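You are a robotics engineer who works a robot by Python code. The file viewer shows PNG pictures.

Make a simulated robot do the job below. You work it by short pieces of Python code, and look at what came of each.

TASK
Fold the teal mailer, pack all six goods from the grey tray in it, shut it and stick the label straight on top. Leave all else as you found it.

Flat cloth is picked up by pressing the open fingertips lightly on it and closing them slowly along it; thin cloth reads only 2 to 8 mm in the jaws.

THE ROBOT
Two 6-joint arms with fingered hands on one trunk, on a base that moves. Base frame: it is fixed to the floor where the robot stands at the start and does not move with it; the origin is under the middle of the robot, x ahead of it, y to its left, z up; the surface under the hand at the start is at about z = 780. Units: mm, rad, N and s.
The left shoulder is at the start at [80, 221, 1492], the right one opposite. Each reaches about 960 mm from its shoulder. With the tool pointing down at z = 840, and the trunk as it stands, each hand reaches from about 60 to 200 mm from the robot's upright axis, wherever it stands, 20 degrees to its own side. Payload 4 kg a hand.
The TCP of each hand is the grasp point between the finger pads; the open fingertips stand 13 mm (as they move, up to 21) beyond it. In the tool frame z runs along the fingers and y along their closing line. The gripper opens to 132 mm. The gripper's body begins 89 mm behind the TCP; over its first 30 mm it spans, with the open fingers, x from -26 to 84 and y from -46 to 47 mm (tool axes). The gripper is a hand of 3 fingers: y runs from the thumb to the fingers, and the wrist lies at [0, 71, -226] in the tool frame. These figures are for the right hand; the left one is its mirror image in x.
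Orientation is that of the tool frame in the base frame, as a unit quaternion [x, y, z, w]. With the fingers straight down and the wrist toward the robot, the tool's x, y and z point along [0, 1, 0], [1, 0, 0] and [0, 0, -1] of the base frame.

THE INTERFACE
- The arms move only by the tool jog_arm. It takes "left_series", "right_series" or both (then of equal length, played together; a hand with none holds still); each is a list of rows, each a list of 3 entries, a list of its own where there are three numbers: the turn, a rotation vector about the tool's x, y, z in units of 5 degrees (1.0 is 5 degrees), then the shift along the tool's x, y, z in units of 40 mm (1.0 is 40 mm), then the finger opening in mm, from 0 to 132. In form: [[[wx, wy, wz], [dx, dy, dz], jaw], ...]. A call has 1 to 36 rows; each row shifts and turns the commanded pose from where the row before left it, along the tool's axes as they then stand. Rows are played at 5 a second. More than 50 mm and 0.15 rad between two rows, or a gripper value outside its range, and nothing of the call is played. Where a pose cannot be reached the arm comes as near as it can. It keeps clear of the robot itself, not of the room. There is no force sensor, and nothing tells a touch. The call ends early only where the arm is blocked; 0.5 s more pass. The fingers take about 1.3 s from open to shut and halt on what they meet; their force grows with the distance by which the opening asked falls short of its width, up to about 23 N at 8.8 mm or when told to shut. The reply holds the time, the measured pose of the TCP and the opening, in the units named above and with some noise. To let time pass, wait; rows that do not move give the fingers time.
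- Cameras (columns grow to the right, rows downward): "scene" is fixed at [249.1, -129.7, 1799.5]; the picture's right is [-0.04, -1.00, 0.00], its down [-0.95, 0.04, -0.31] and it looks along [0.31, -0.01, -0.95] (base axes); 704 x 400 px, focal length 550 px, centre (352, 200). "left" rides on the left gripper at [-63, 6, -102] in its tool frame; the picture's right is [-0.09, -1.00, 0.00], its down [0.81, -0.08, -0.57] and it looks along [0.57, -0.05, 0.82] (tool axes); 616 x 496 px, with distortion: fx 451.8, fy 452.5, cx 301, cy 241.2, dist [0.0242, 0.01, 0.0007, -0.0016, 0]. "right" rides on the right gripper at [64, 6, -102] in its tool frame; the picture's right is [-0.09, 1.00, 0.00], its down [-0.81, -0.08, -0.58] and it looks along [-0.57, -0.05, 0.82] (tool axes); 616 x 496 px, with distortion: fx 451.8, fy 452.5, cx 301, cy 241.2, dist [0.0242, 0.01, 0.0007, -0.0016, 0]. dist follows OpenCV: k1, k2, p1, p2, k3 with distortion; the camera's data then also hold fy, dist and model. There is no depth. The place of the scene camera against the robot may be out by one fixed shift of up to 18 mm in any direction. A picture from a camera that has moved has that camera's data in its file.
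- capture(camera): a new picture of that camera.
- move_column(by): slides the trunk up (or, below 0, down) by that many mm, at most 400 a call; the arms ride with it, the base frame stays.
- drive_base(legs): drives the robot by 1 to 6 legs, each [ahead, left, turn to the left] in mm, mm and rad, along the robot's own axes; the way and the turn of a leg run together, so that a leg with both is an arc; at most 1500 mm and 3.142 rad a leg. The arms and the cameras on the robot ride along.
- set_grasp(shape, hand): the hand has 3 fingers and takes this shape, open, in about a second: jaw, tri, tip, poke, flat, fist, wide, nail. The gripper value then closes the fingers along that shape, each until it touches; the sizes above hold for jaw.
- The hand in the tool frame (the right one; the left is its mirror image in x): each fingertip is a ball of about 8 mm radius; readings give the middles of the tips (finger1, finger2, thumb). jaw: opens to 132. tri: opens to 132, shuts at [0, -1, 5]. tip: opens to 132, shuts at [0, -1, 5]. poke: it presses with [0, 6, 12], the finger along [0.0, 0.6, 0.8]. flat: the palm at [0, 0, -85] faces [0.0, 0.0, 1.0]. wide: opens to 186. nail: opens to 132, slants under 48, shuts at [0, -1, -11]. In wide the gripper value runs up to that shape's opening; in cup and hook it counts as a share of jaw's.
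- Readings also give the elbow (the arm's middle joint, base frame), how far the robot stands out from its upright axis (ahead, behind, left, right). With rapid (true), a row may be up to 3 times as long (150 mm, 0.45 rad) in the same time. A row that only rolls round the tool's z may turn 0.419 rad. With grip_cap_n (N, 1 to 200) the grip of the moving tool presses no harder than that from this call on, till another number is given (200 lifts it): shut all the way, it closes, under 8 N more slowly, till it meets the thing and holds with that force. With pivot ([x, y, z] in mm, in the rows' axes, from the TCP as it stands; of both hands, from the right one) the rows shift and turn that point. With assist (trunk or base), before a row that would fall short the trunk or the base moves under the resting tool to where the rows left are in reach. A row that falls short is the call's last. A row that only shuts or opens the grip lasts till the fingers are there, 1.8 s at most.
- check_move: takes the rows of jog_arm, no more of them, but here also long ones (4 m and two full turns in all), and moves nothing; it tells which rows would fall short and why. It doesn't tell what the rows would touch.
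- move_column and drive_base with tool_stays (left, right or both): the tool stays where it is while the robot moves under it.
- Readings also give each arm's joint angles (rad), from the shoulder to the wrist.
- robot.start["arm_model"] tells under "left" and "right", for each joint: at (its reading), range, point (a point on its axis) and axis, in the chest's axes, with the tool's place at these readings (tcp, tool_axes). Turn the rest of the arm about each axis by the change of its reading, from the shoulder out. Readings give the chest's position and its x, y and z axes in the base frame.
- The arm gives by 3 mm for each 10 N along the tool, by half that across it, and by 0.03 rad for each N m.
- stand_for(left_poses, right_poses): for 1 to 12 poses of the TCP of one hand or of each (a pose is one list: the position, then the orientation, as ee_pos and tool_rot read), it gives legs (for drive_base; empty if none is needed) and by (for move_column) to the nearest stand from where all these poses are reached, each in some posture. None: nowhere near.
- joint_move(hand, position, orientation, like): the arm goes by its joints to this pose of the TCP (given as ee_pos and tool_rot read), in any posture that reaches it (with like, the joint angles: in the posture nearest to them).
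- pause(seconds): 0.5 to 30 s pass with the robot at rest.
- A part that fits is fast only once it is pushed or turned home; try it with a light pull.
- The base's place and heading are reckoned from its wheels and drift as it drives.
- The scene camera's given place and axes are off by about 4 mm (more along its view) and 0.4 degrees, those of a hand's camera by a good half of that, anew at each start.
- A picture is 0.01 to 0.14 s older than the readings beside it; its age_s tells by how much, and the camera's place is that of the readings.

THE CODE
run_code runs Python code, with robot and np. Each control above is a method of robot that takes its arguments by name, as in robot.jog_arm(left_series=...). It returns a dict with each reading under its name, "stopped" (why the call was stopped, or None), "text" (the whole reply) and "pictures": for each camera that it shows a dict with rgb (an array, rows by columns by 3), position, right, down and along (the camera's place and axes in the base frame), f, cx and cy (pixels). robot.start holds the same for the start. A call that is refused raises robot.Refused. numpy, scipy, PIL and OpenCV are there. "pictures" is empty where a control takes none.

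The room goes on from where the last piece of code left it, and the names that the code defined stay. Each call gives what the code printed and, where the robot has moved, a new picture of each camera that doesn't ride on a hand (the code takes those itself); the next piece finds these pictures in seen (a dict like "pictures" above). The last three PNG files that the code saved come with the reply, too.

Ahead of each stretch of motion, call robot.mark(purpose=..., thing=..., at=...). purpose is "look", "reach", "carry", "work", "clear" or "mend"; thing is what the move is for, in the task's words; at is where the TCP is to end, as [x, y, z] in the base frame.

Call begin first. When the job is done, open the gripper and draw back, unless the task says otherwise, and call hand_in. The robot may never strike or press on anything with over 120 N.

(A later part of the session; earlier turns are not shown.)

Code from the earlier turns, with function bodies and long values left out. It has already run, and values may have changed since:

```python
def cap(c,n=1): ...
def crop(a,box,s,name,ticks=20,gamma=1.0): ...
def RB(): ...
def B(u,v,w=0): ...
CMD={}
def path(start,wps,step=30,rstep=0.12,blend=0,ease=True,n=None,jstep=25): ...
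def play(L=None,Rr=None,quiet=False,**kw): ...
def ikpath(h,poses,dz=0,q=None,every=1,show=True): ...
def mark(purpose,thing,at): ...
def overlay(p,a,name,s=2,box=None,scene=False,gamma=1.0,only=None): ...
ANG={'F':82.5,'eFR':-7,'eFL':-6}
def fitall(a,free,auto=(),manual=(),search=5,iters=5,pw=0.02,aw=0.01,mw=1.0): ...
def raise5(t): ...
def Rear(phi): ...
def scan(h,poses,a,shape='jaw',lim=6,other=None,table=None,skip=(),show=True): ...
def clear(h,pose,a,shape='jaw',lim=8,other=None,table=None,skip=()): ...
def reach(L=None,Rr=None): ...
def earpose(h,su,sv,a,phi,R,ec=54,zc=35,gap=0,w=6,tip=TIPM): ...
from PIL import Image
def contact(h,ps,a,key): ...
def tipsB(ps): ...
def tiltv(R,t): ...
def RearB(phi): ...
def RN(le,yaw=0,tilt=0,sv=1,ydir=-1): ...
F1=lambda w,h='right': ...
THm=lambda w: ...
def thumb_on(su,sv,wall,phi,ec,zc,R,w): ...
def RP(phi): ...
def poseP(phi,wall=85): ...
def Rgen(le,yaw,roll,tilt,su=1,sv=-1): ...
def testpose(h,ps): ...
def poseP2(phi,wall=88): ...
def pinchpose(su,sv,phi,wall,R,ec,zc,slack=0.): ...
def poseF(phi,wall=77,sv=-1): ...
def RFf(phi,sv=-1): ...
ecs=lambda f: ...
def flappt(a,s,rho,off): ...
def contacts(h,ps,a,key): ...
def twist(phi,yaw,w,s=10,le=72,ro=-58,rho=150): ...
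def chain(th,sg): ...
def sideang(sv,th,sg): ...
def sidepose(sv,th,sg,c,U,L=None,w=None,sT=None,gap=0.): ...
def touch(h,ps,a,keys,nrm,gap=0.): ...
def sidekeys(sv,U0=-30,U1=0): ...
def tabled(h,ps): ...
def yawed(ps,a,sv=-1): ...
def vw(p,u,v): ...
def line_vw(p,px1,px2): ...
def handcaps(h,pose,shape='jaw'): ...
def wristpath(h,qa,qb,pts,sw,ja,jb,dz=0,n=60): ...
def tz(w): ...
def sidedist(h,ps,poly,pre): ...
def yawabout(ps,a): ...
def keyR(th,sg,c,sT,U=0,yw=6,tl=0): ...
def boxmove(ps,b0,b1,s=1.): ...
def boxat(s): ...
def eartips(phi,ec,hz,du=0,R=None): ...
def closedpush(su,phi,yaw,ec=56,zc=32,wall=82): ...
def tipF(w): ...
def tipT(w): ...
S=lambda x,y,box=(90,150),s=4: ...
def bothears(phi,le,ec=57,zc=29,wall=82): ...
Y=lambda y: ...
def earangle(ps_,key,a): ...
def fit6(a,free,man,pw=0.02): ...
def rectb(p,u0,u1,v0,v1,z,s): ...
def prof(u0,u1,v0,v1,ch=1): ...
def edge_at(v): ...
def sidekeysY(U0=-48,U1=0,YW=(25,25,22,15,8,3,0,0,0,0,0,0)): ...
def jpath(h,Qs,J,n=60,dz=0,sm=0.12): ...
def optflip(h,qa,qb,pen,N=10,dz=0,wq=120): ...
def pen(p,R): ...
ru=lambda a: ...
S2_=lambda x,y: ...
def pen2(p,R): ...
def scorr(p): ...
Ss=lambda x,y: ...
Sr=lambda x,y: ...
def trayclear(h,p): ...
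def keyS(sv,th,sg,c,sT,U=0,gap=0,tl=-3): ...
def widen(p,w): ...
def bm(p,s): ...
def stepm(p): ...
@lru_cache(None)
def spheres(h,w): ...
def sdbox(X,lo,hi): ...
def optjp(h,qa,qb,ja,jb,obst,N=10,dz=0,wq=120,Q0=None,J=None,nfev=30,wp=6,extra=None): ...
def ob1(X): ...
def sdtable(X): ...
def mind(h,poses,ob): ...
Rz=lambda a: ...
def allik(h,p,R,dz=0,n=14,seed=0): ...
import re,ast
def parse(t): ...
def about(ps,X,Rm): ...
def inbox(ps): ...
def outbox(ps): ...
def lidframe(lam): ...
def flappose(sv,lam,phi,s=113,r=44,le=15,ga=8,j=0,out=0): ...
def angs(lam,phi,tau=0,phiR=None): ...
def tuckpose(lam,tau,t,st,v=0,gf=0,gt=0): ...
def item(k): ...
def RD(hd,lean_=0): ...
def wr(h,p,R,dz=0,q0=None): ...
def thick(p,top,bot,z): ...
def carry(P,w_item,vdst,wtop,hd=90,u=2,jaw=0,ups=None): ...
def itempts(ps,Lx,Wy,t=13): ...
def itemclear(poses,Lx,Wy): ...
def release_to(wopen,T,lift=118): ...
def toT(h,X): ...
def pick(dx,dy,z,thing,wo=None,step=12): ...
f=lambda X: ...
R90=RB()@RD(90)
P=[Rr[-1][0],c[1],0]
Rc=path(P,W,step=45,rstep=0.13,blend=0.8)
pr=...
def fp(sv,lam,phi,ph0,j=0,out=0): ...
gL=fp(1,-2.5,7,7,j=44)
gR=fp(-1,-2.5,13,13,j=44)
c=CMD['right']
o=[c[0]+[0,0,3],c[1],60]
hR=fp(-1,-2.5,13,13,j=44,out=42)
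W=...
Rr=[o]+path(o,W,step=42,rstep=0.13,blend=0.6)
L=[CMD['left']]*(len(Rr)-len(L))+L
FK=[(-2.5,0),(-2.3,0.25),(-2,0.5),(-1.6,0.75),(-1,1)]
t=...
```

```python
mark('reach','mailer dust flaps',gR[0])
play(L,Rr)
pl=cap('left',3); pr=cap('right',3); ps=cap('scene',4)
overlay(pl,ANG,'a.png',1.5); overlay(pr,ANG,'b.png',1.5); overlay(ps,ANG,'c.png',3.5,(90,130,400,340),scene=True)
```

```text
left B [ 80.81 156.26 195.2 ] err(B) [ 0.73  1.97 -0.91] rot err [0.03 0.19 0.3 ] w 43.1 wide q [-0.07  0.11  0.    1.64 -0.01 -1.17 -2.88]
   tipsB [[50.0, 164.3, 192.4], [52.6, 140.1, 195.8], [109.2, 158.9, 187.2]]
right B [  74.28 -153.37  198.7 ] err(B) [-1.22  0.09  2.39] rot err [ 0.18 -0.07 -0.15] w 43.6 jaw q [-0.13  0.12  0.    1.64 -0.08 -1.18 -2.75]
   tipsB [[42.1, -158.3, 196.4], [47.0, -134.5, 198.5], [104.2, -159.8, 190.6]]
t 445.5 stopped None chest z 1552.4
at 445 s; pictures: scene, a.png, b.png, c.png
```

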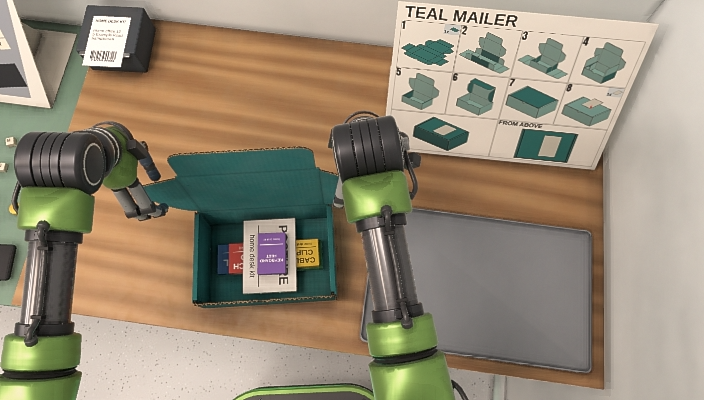

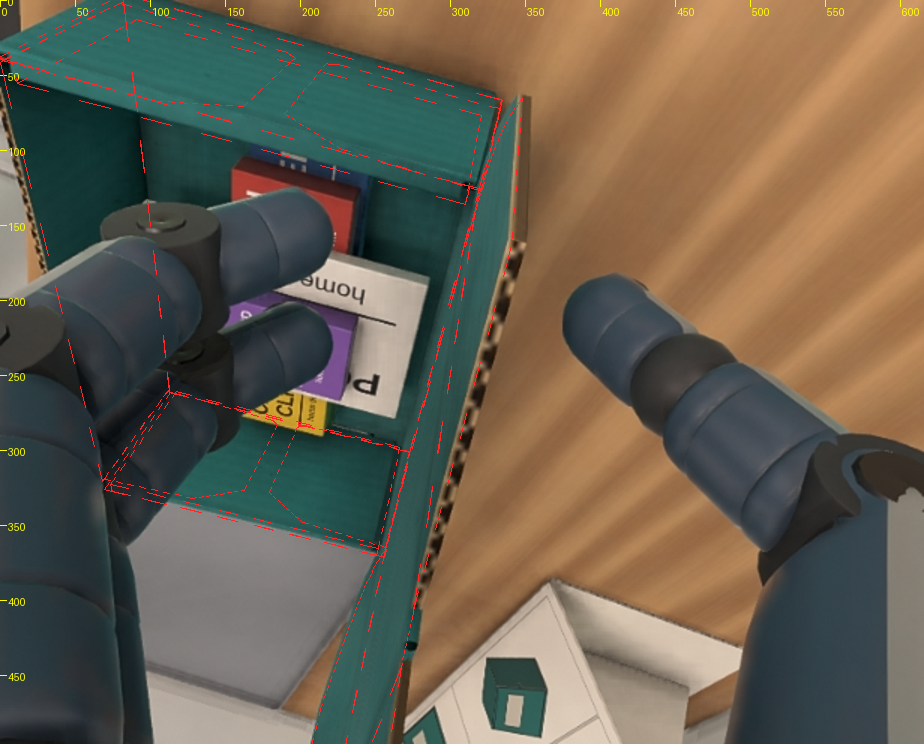

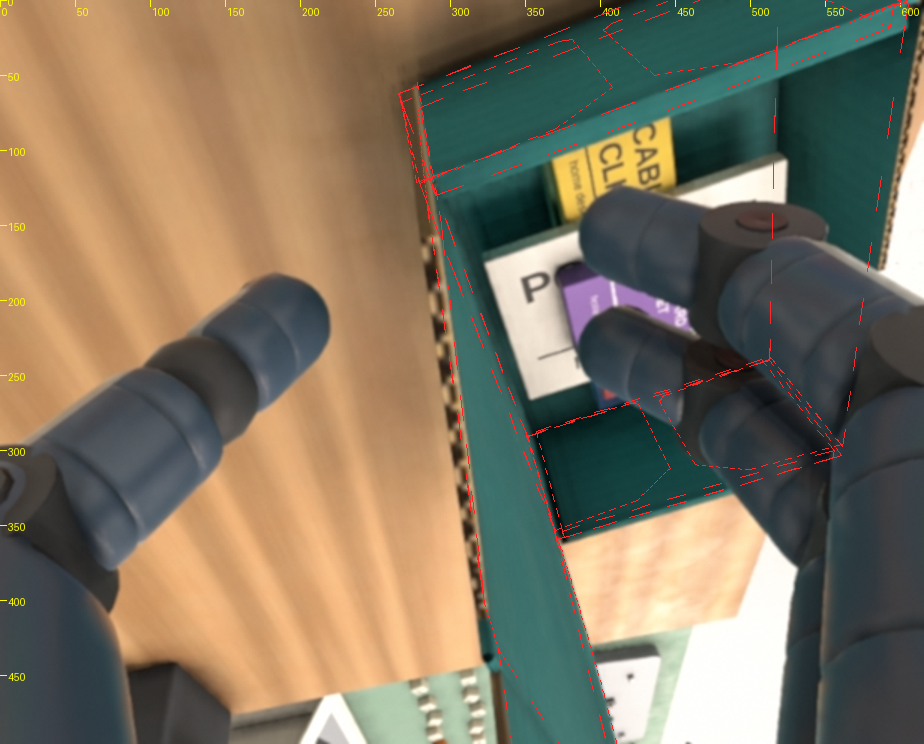

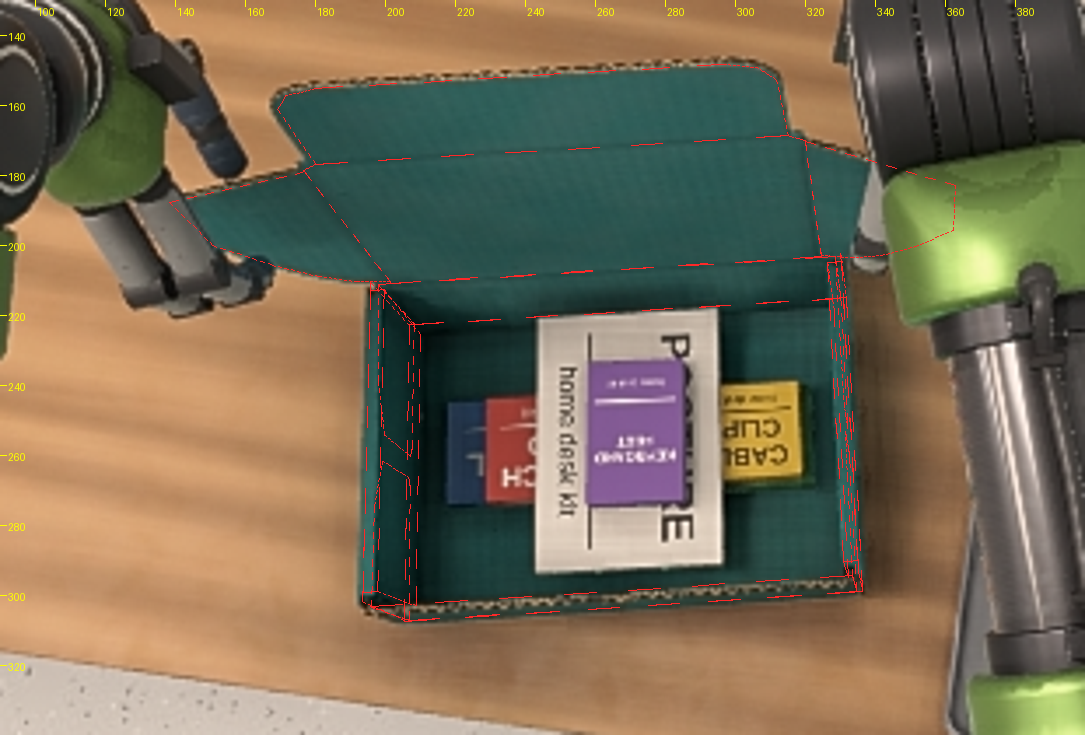

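```python
def fp(sv,lam,phi,ph0,j=0,out=0):
    t=np.clip((phi-ph0)/(96-ph0),0,1); return flappose(sv,lam,phi,s=111 if sv>0 else 109.5,le=5+13*t,ga=8+6*t,j=j,out=out)
mark('work','mailer dust flaps, fold in',fp(-1,-1,96,13)[0])
l0=fp(1,-2.5,7,7); r0=fp(-1,-2.5,13,13)
play([[l0[0],l0[1],20],l0,l0,l0],[[r0[0],r0[1],20],r0,r0,r0],grip_cap_n=14)
pl=cap('left',2); pr=cap('right',2)
aa=angs(-2.5,7,0,13); overlay(pl,aa,'a.png',1.3); overlay(pr,aa,'b.png',1.3)
```

```text
left B [ 81.68 154.94 194.1 ] err(B) [ 1.68  0.65 -0.01] rot err [0.03 0.35 0.29] w 1.2 wide q [-0.07  0.11  0.    1.64 -0.01 -1.17 -2.88]
   tipsB [[73.4, 165.7, 189.6], [75.6, 141.6, 191.6], [90.2, 156.0, 190.4]]
right B [  74.79 -152.59  194.2 ] err(B) [-0.54  0.88  1.38] rot err [ 0.18 -0.07 -0.15] w 0.2 jaw q [-0.14  0.11  0.    1.63 -0.09 -1.17 -2.74]
   tipsB [[62.5, -161.0, 189.5], [68.4, -138.1, 192.4], [79.5, -153.5, 189.1]]
t 448.4 stopped None chest z 1552.6
at 448 s; pictures: scene, a.png, b.png
```

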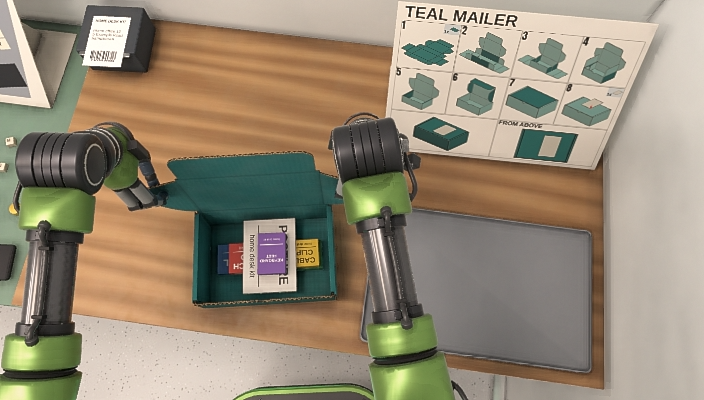

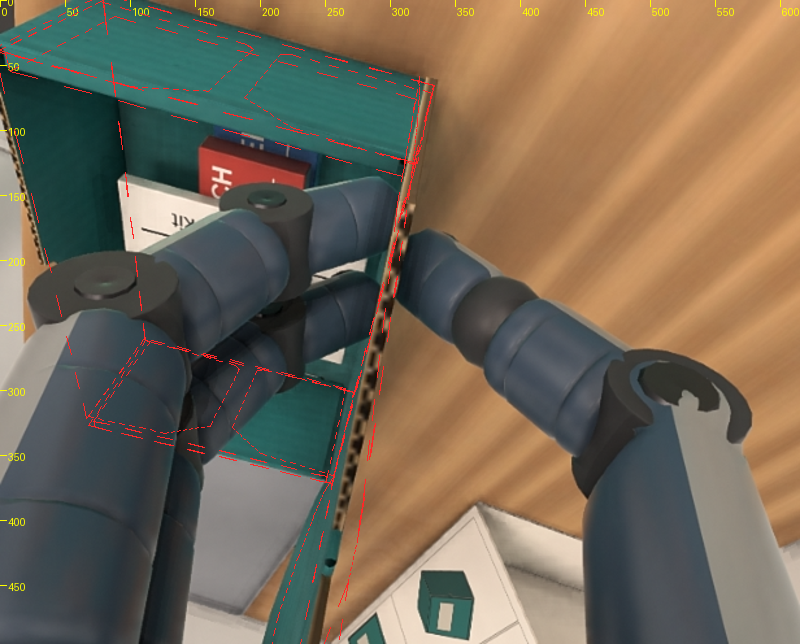

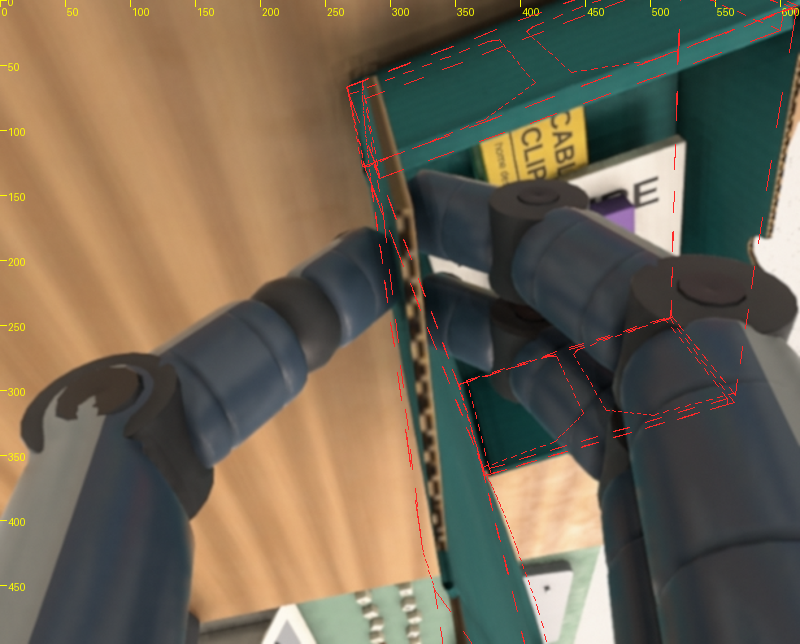

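```python
ts=[0.04,0.12,0.21,0.30,0.39,0.47,0.52]
L=[fp(1,-2.5,7+89*t,7) for t in ts]; Rr=[fp(-1,-2.5,13+83*t,13) for t in ts]
play(L,Rr)
pl=cap('left',2); pr=cap('right',2); ps=cap('scene',3)
aa=angs(-2.5,7+89*.52,0,13+83*.52); overlay(pl,aa,'a.png',1.3); overlay(pr,aa,'b.png',1.3); overlay(ps,aa,'c.png',3.5,(110,130,420,340),scene=True)
```

```text
left B [ 50.96 141.24 194.9 ] err(B) [ 1.1   4.07 -0.47] rot err [ 0.12 -0.2   0.23] w 1.0 wide q [-0.16  0.05  0.    1.72 -0.36 -1.42 -1.99]
   tipsB [[38.3, 143.4, 190.8], [56.1, 127.3, 193.4], [56.1, 147.7, 190.4]]
right B [  47.65 -136.96  195.2 ] err(B) [-0.83 -1.61  1.27] rot err [-0.21  0.15 -0.31] w 0.2 jaw q [-0.22  0.07  0.    1.69 -0.38 -1.45 -1.93]
   tipsB [[32.7, -134.5, 191.2], [52.6, -121.8, 194.6], [50.4, -140.6, 189.9]]
t 450.4 stopped None chest z 1552.6
at 450 s; pictures: scene, a.png, b.png, c.png
```

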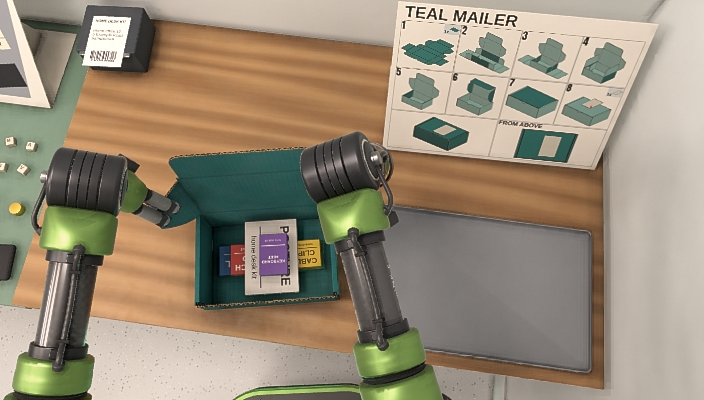

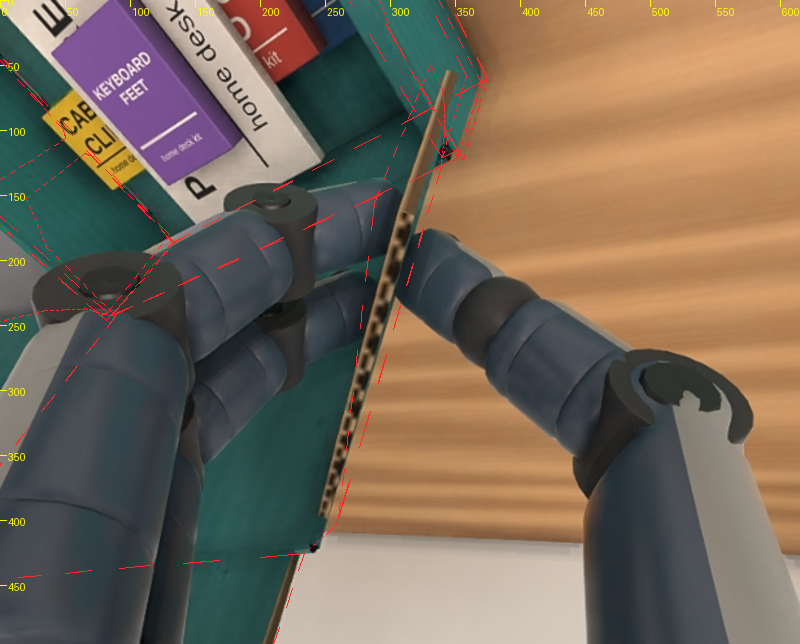

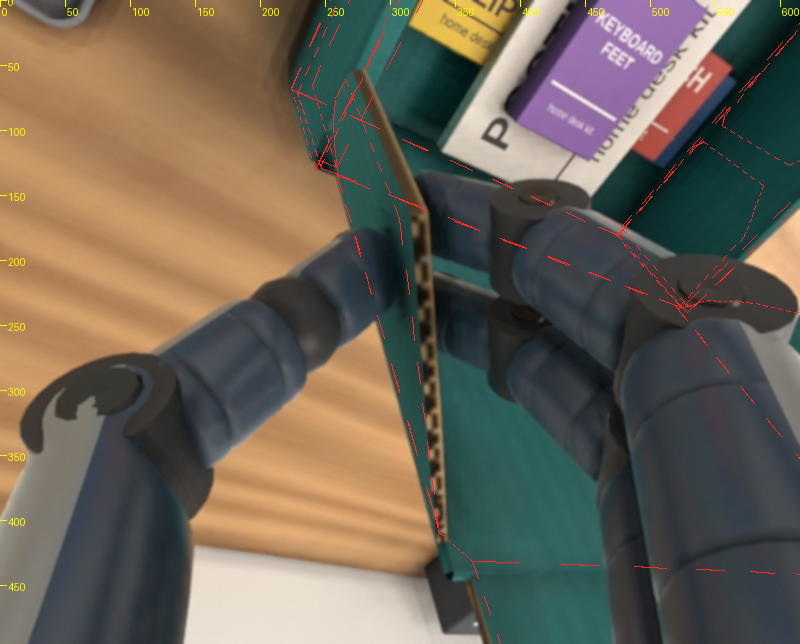

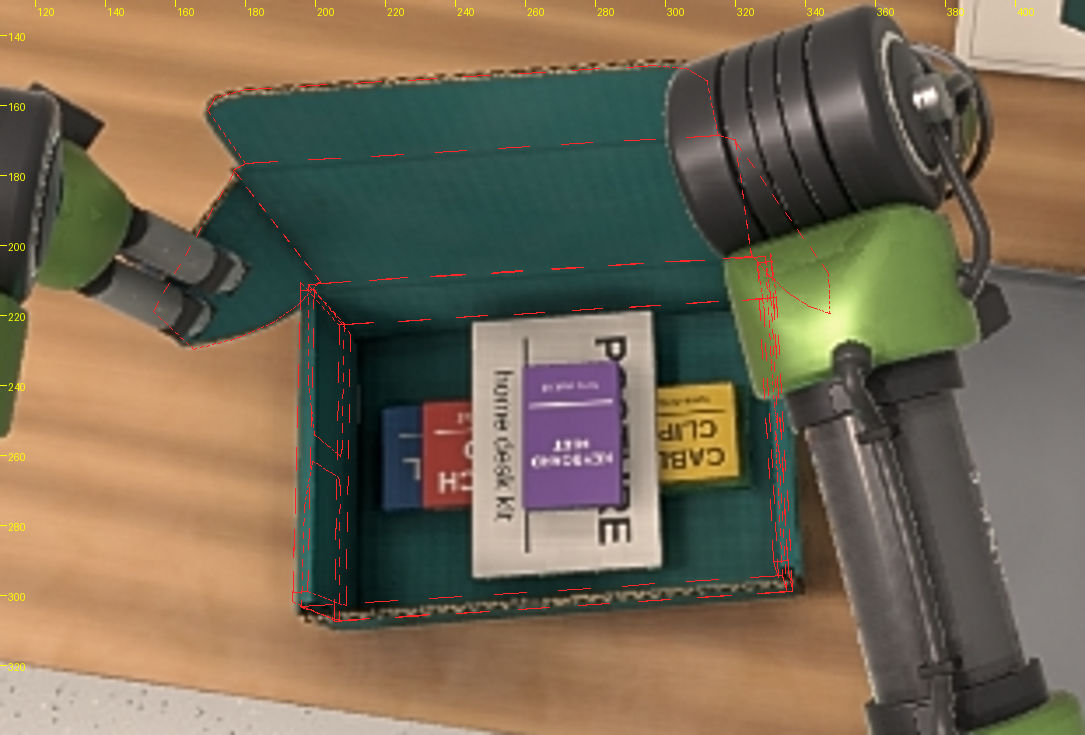

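```python
ts=[0.56,0.64,0.73,0.82,0.91,0.98,1.02]
L=[fp(1,-2.5+1.0*i/6,7+89*t,7) for i,t in enumerate(ts)]; Rr=[fp(-1,-2.5+1.0*i/6,13+83*t,13) for i,t in enumerate(ts)]
play(L,Rr)
pl=cap('left',2); pr=cap('right',2); ps=cap('scene',3)
aa=angs(-1.5,97.8,0,97.7); overlay(pl,aa,'a.png',1.5); overlay(pr,aa,'b.png',1.5); overlay(ps,aa,'c.png',3.5,(110,130,420,340),scene=True)
```

```text
left B [ 40.28 107.58 195.9 ] err(B) [1.53 2.77 0.96] rot err [ 0.1   0.17 -0.1 ] w 1.0 wide q [-0.28  0.03  0.    1.74 -0.45 -1.73 -1.17]
   tipsB [[30.2, 99.2, 192.2], [53.6, 100.8, 195.8], [39.9, 115.4, 190.8]]
right B [  38.06 -105.73  195.5 ] err(B) [-0.64 -0.83  2.06] rot err [-0.04 -0.09 -0.24] w 0.2 jaw q [-0.33  0.05  0.    1.71 -0.45 -1.72 -1.16]
   tipsB [[28.6, -93.9, 191.6], [51.5, -96.9, 196.4], [38.1, -110.2, 191.1]]
t 452.4 stopped None chest z 1551.9
at 452 s; pictures: scene, a.png, b.png, c.png
```

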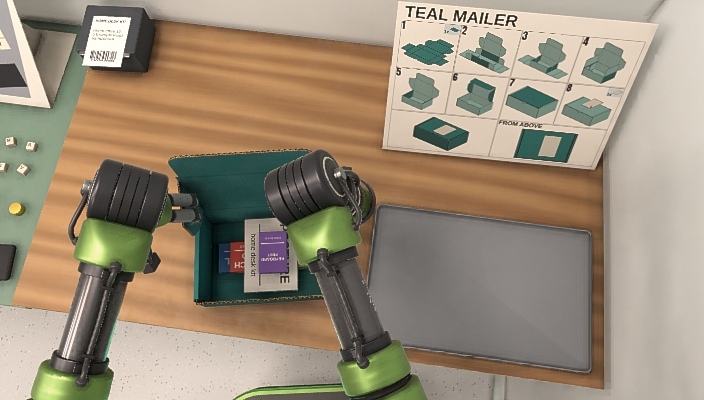

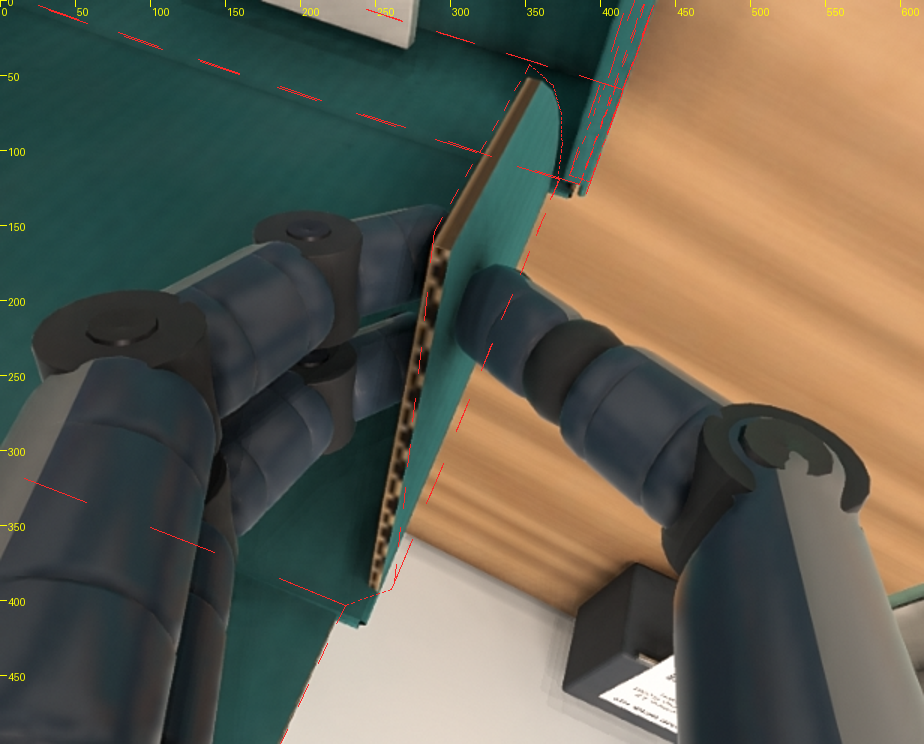

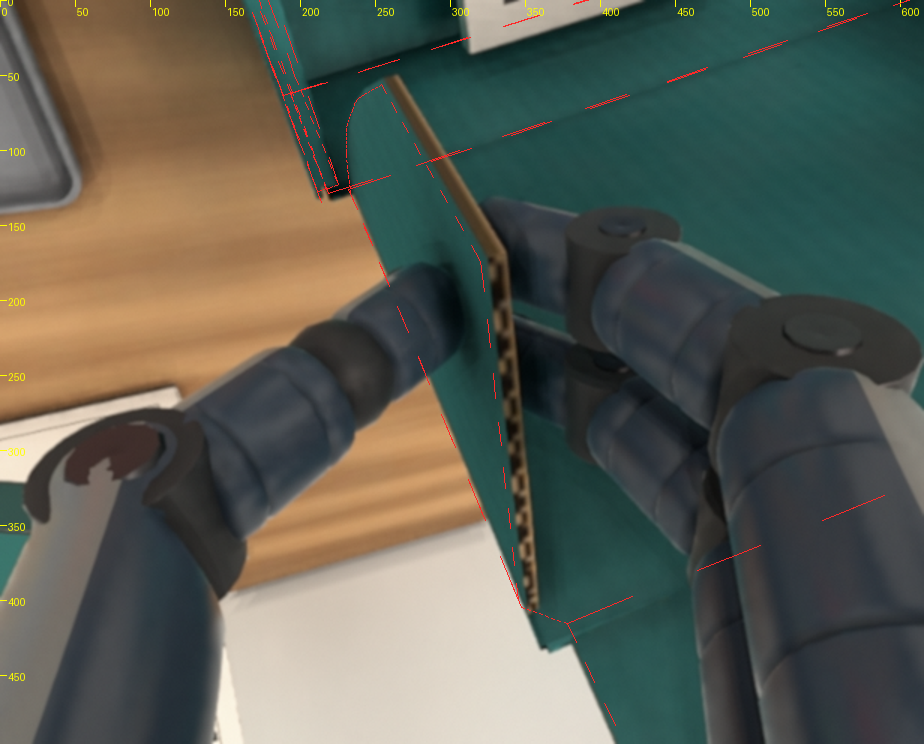

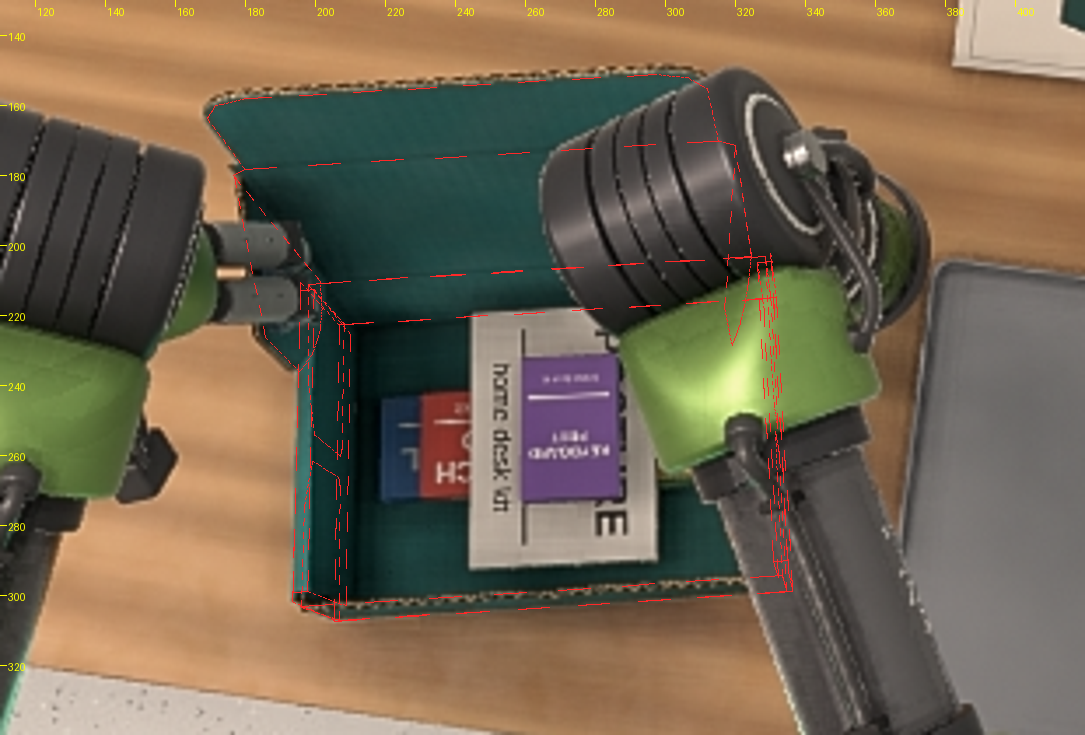

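```python
def fq(sv,lam,phi=97.8,j=0,out=0): return flappose(sv,lam,phi,s=111 if sv>0 else 109.5,le=18,ga=14,j=j,out=out)
ls=[0,4,9,14,19,24,28,30]
mark('work','mailer lid, tip forward with the dust flaps inside',fq(-1,55)[0])
play([fq(1,l) for l in ls],[fq(-1,l) for l in ls],grip_cap_n=200)
pl=cap('left',2); pr=cap('right',2); ps=cap('scene',3)
aa=angs(30,96,0,98); overlay(pl,aa,'a.png',1.5); overlay(pr,aa,'b.png',1.5); overlay(ps,aa,'c.png',3.5,(110,150,420,360),scene=True)
```

```text
left B [-16.04 107.48 157.6 ] err(B) [-0.11  2.69  1.64] rot err [0.17 0.09 0.11] w 1.8 wide q [-0.5  -0.36  0.    1.81 -0.78 -1.16 -0.53]
   tipsB [[-22.0, 99.8, 147.8], [-4.6, 100.8, 164.5], [-13.1, 114.5, 153.0]]
right B [ -16.81 -104.16  156.3 ] err(B) [-1.63  0.63  1.63] rot err [ 0.29 -0.02  0.06] w 0.2 jaw q [-0.53 -0.34  0.    1.78 -0.78 -1.15 -0.54]
   tipsB [[-22.9, -92.3, 148.1], [-5.2, -96.2, 164.4], [-13.8, -107.9, 152.5]]
t 454.7 stopped None chest z 1552.1
at 455 s; pictures: scene, a.png, b.png, c.png
```

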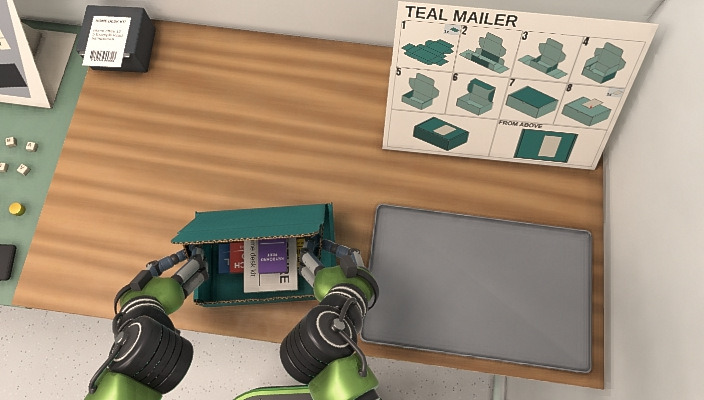

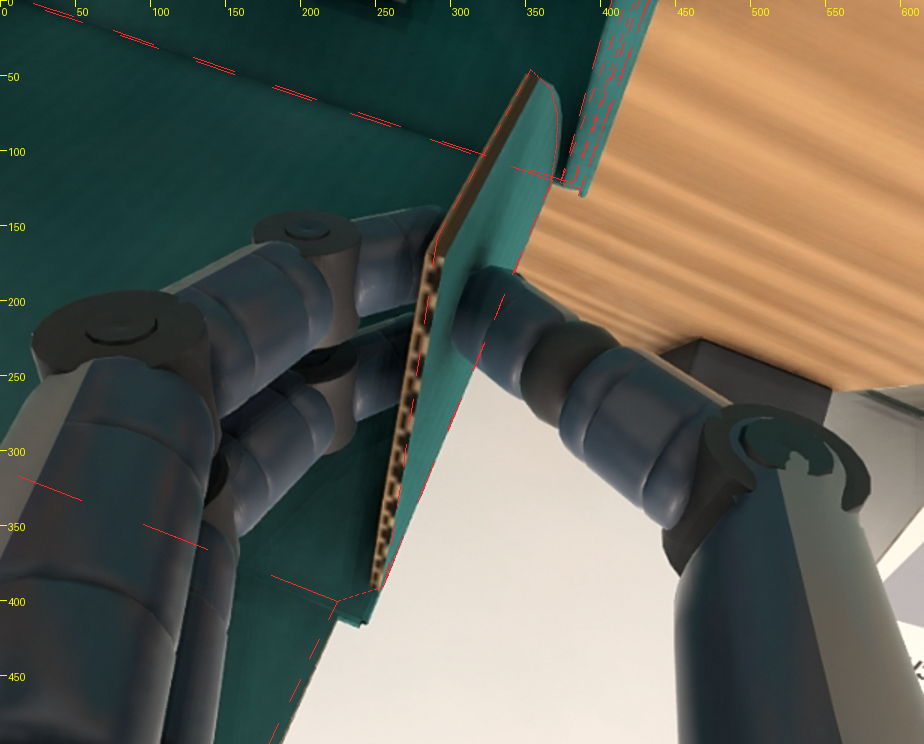

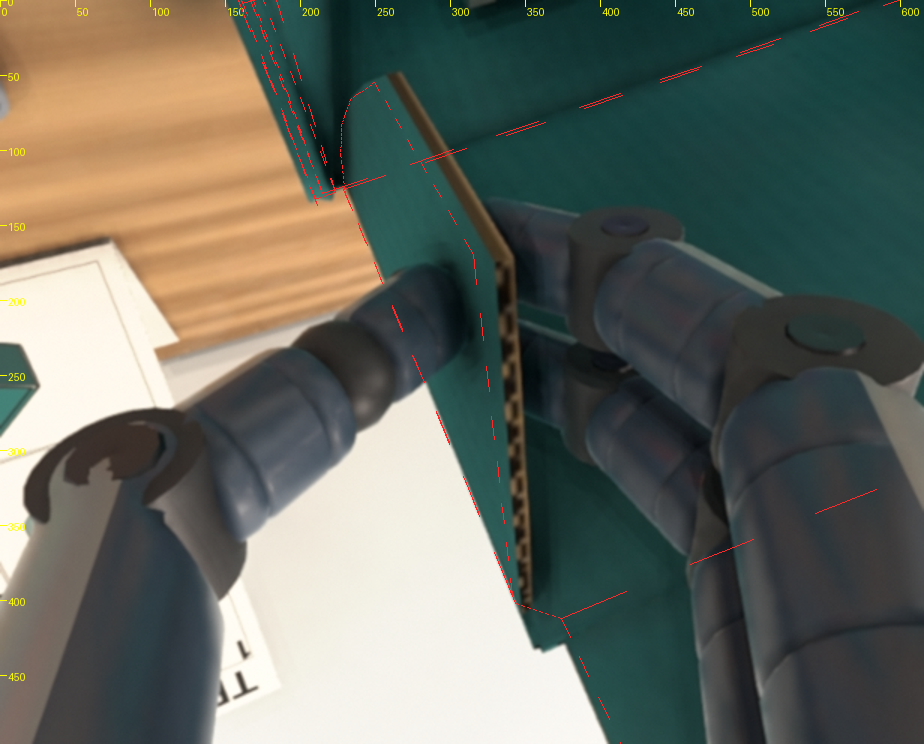

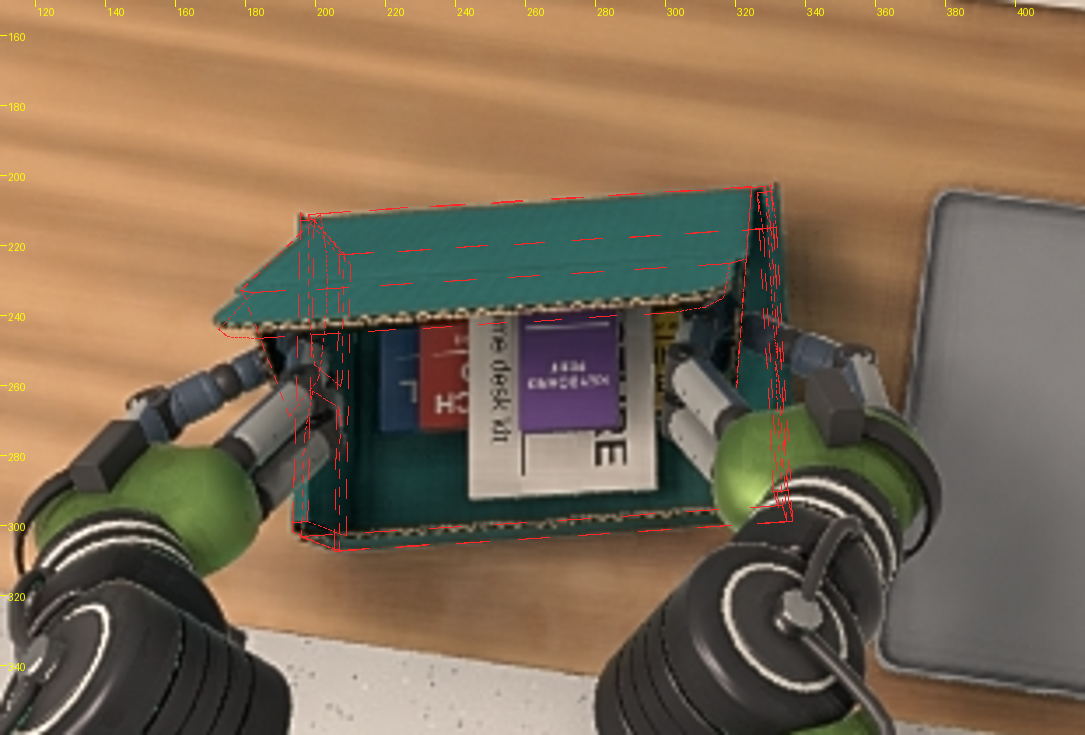

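```python
ls=[32,36,41,46,50,53.5,55]
play([fq(1,l) for l in ls],[fq(-1,l) for l in ls])
pl=cap('left',2); pr=cap('right',2); ps=cap('scene',4)
aa=angs(55,96,0,99); overlay(pl,aa,'a.png',1.5); overlay(pr,aa,'b.png',1.5)
x,a2=fitall(aa,['lid','tuck'],auto=[(ps,True,['lid','tuck'])],search=4,aw=0.02)
overlay(ps,aa,'c.png',3.5,(110,170,420,380),scene=True)
```

```text
left B [-38.61 104.8  110.1 ] err(B) [1.03 0.01 2.15] rot err [-0.24 -0.28  0.05] w 1.9 wide q [-0.74 -0.36  0.    1.37 -1.41 -1.07  0.42]
   tipsB [[-39.8, 97.1, 98.7], [-31.2, 99.2, 121.1], [-34.0, 111.8, 107.1]]
right B [ -36.44 -104.91  108.8 ] err(B) [ 1.97 -0.12  1.71] rot err [ 0.21  0.07 -0.23] w 0.2 jaw q [-0.76 -0.34  0.    1.35 -1.41 -1.05  0.4 ]
   tipsB [[-38.4, -93.1, 98.8], [-29.3, -97.0, 121.1], [-32.1, -108.7, 106.6]]
t 456.8 stopped None chest z 1551.8
fit [470.3  14.3   1.5] {'lid': 61.3, 'tuck': -21.2} n 89 rms 0.71 manual []
at 457 s; pictures: scene, a.png, b.png, c.png
```

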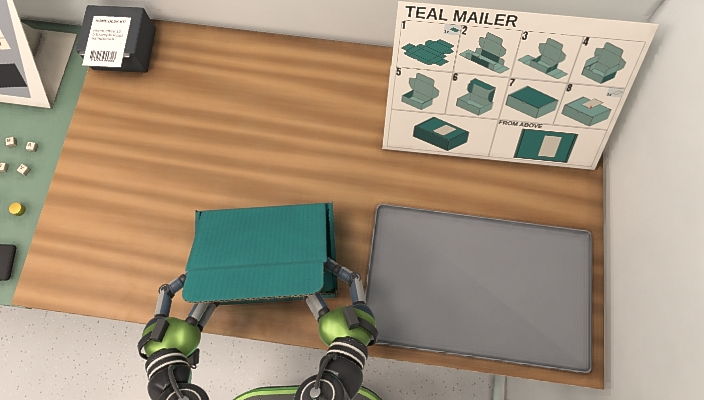

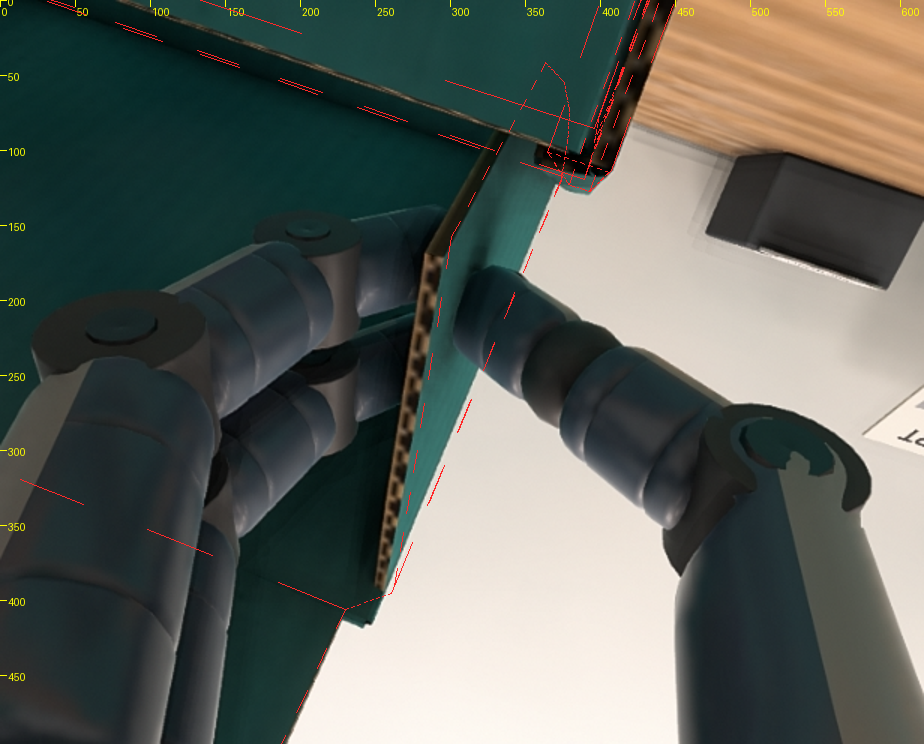

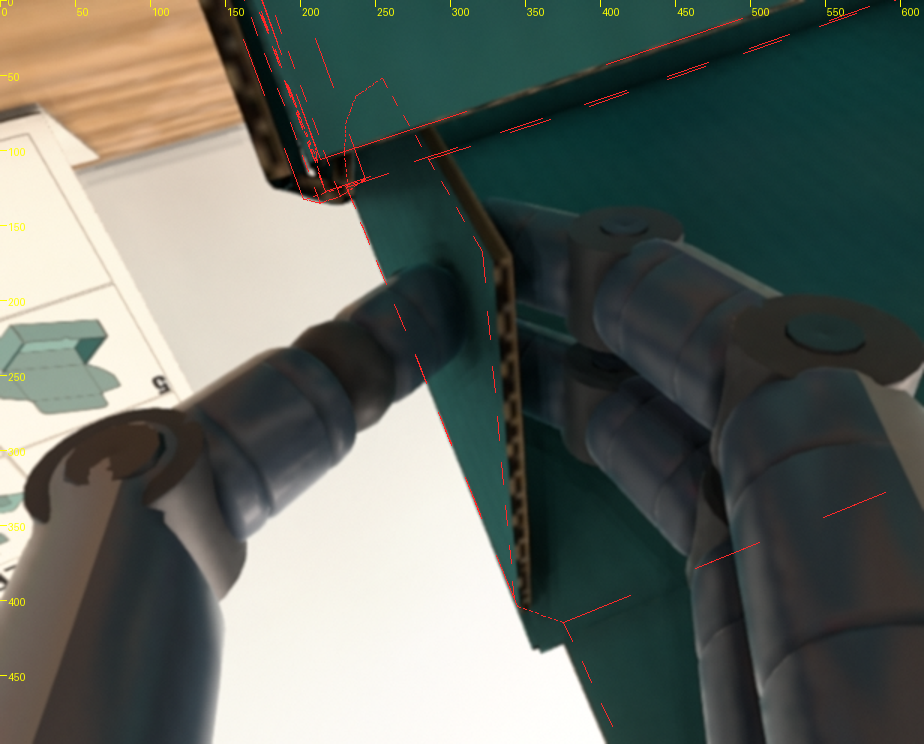

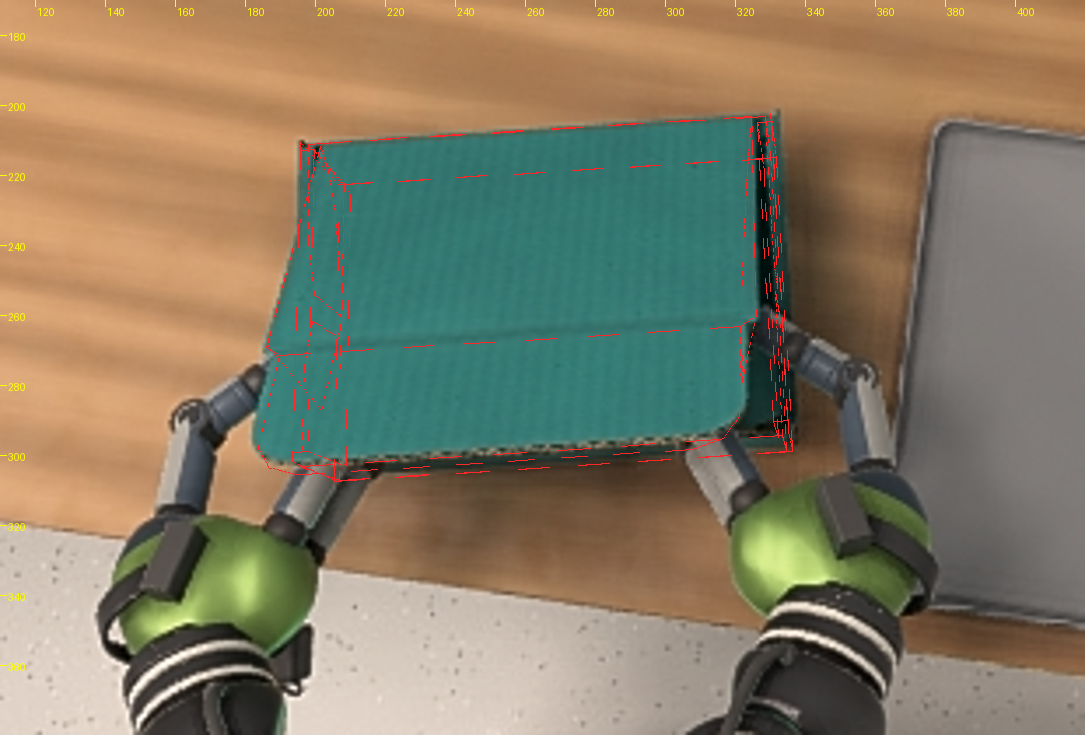

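```python
plLab=pl
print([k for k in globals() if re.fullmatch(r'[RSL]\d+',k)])
im=Image.new('RGB',(1232,992))
for i,k in enumerate(('R16','R17','R20','R21')):
    p=globals()[k]; im.paste(crop(p,(0,0,616,496),1,None,50),((i%2)*616,(i//2)*496)); print(k,p['position'],p['along'])
im.save('a.png')
ps=cap('scene',8); crop(ps,(65,0,165,85),10,'b.png',10)
crop(cap('left',6),(460,85,616,210),7,'c.png',10)
```

```text
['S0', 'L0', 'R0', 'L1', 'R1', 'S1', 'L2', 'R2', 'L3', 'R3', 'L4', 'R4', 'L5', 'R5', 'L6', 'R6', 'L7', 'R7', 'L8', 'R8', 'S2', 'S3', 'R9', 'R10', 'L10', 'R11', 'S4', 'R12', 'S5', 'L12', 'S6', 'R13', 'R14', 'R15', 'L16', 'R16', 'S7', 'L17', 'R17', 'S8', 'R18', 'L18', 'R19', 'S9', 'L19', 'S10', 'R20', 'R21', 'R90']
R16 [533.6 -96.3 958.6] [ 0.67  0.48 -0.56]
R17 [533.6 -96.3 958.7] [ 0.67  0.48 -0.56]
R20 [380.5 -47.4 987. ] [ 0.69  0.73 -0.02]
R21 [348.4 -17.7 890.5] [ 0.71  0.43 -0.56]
at 457 s; pictures: a.png, b.png, c.png
```

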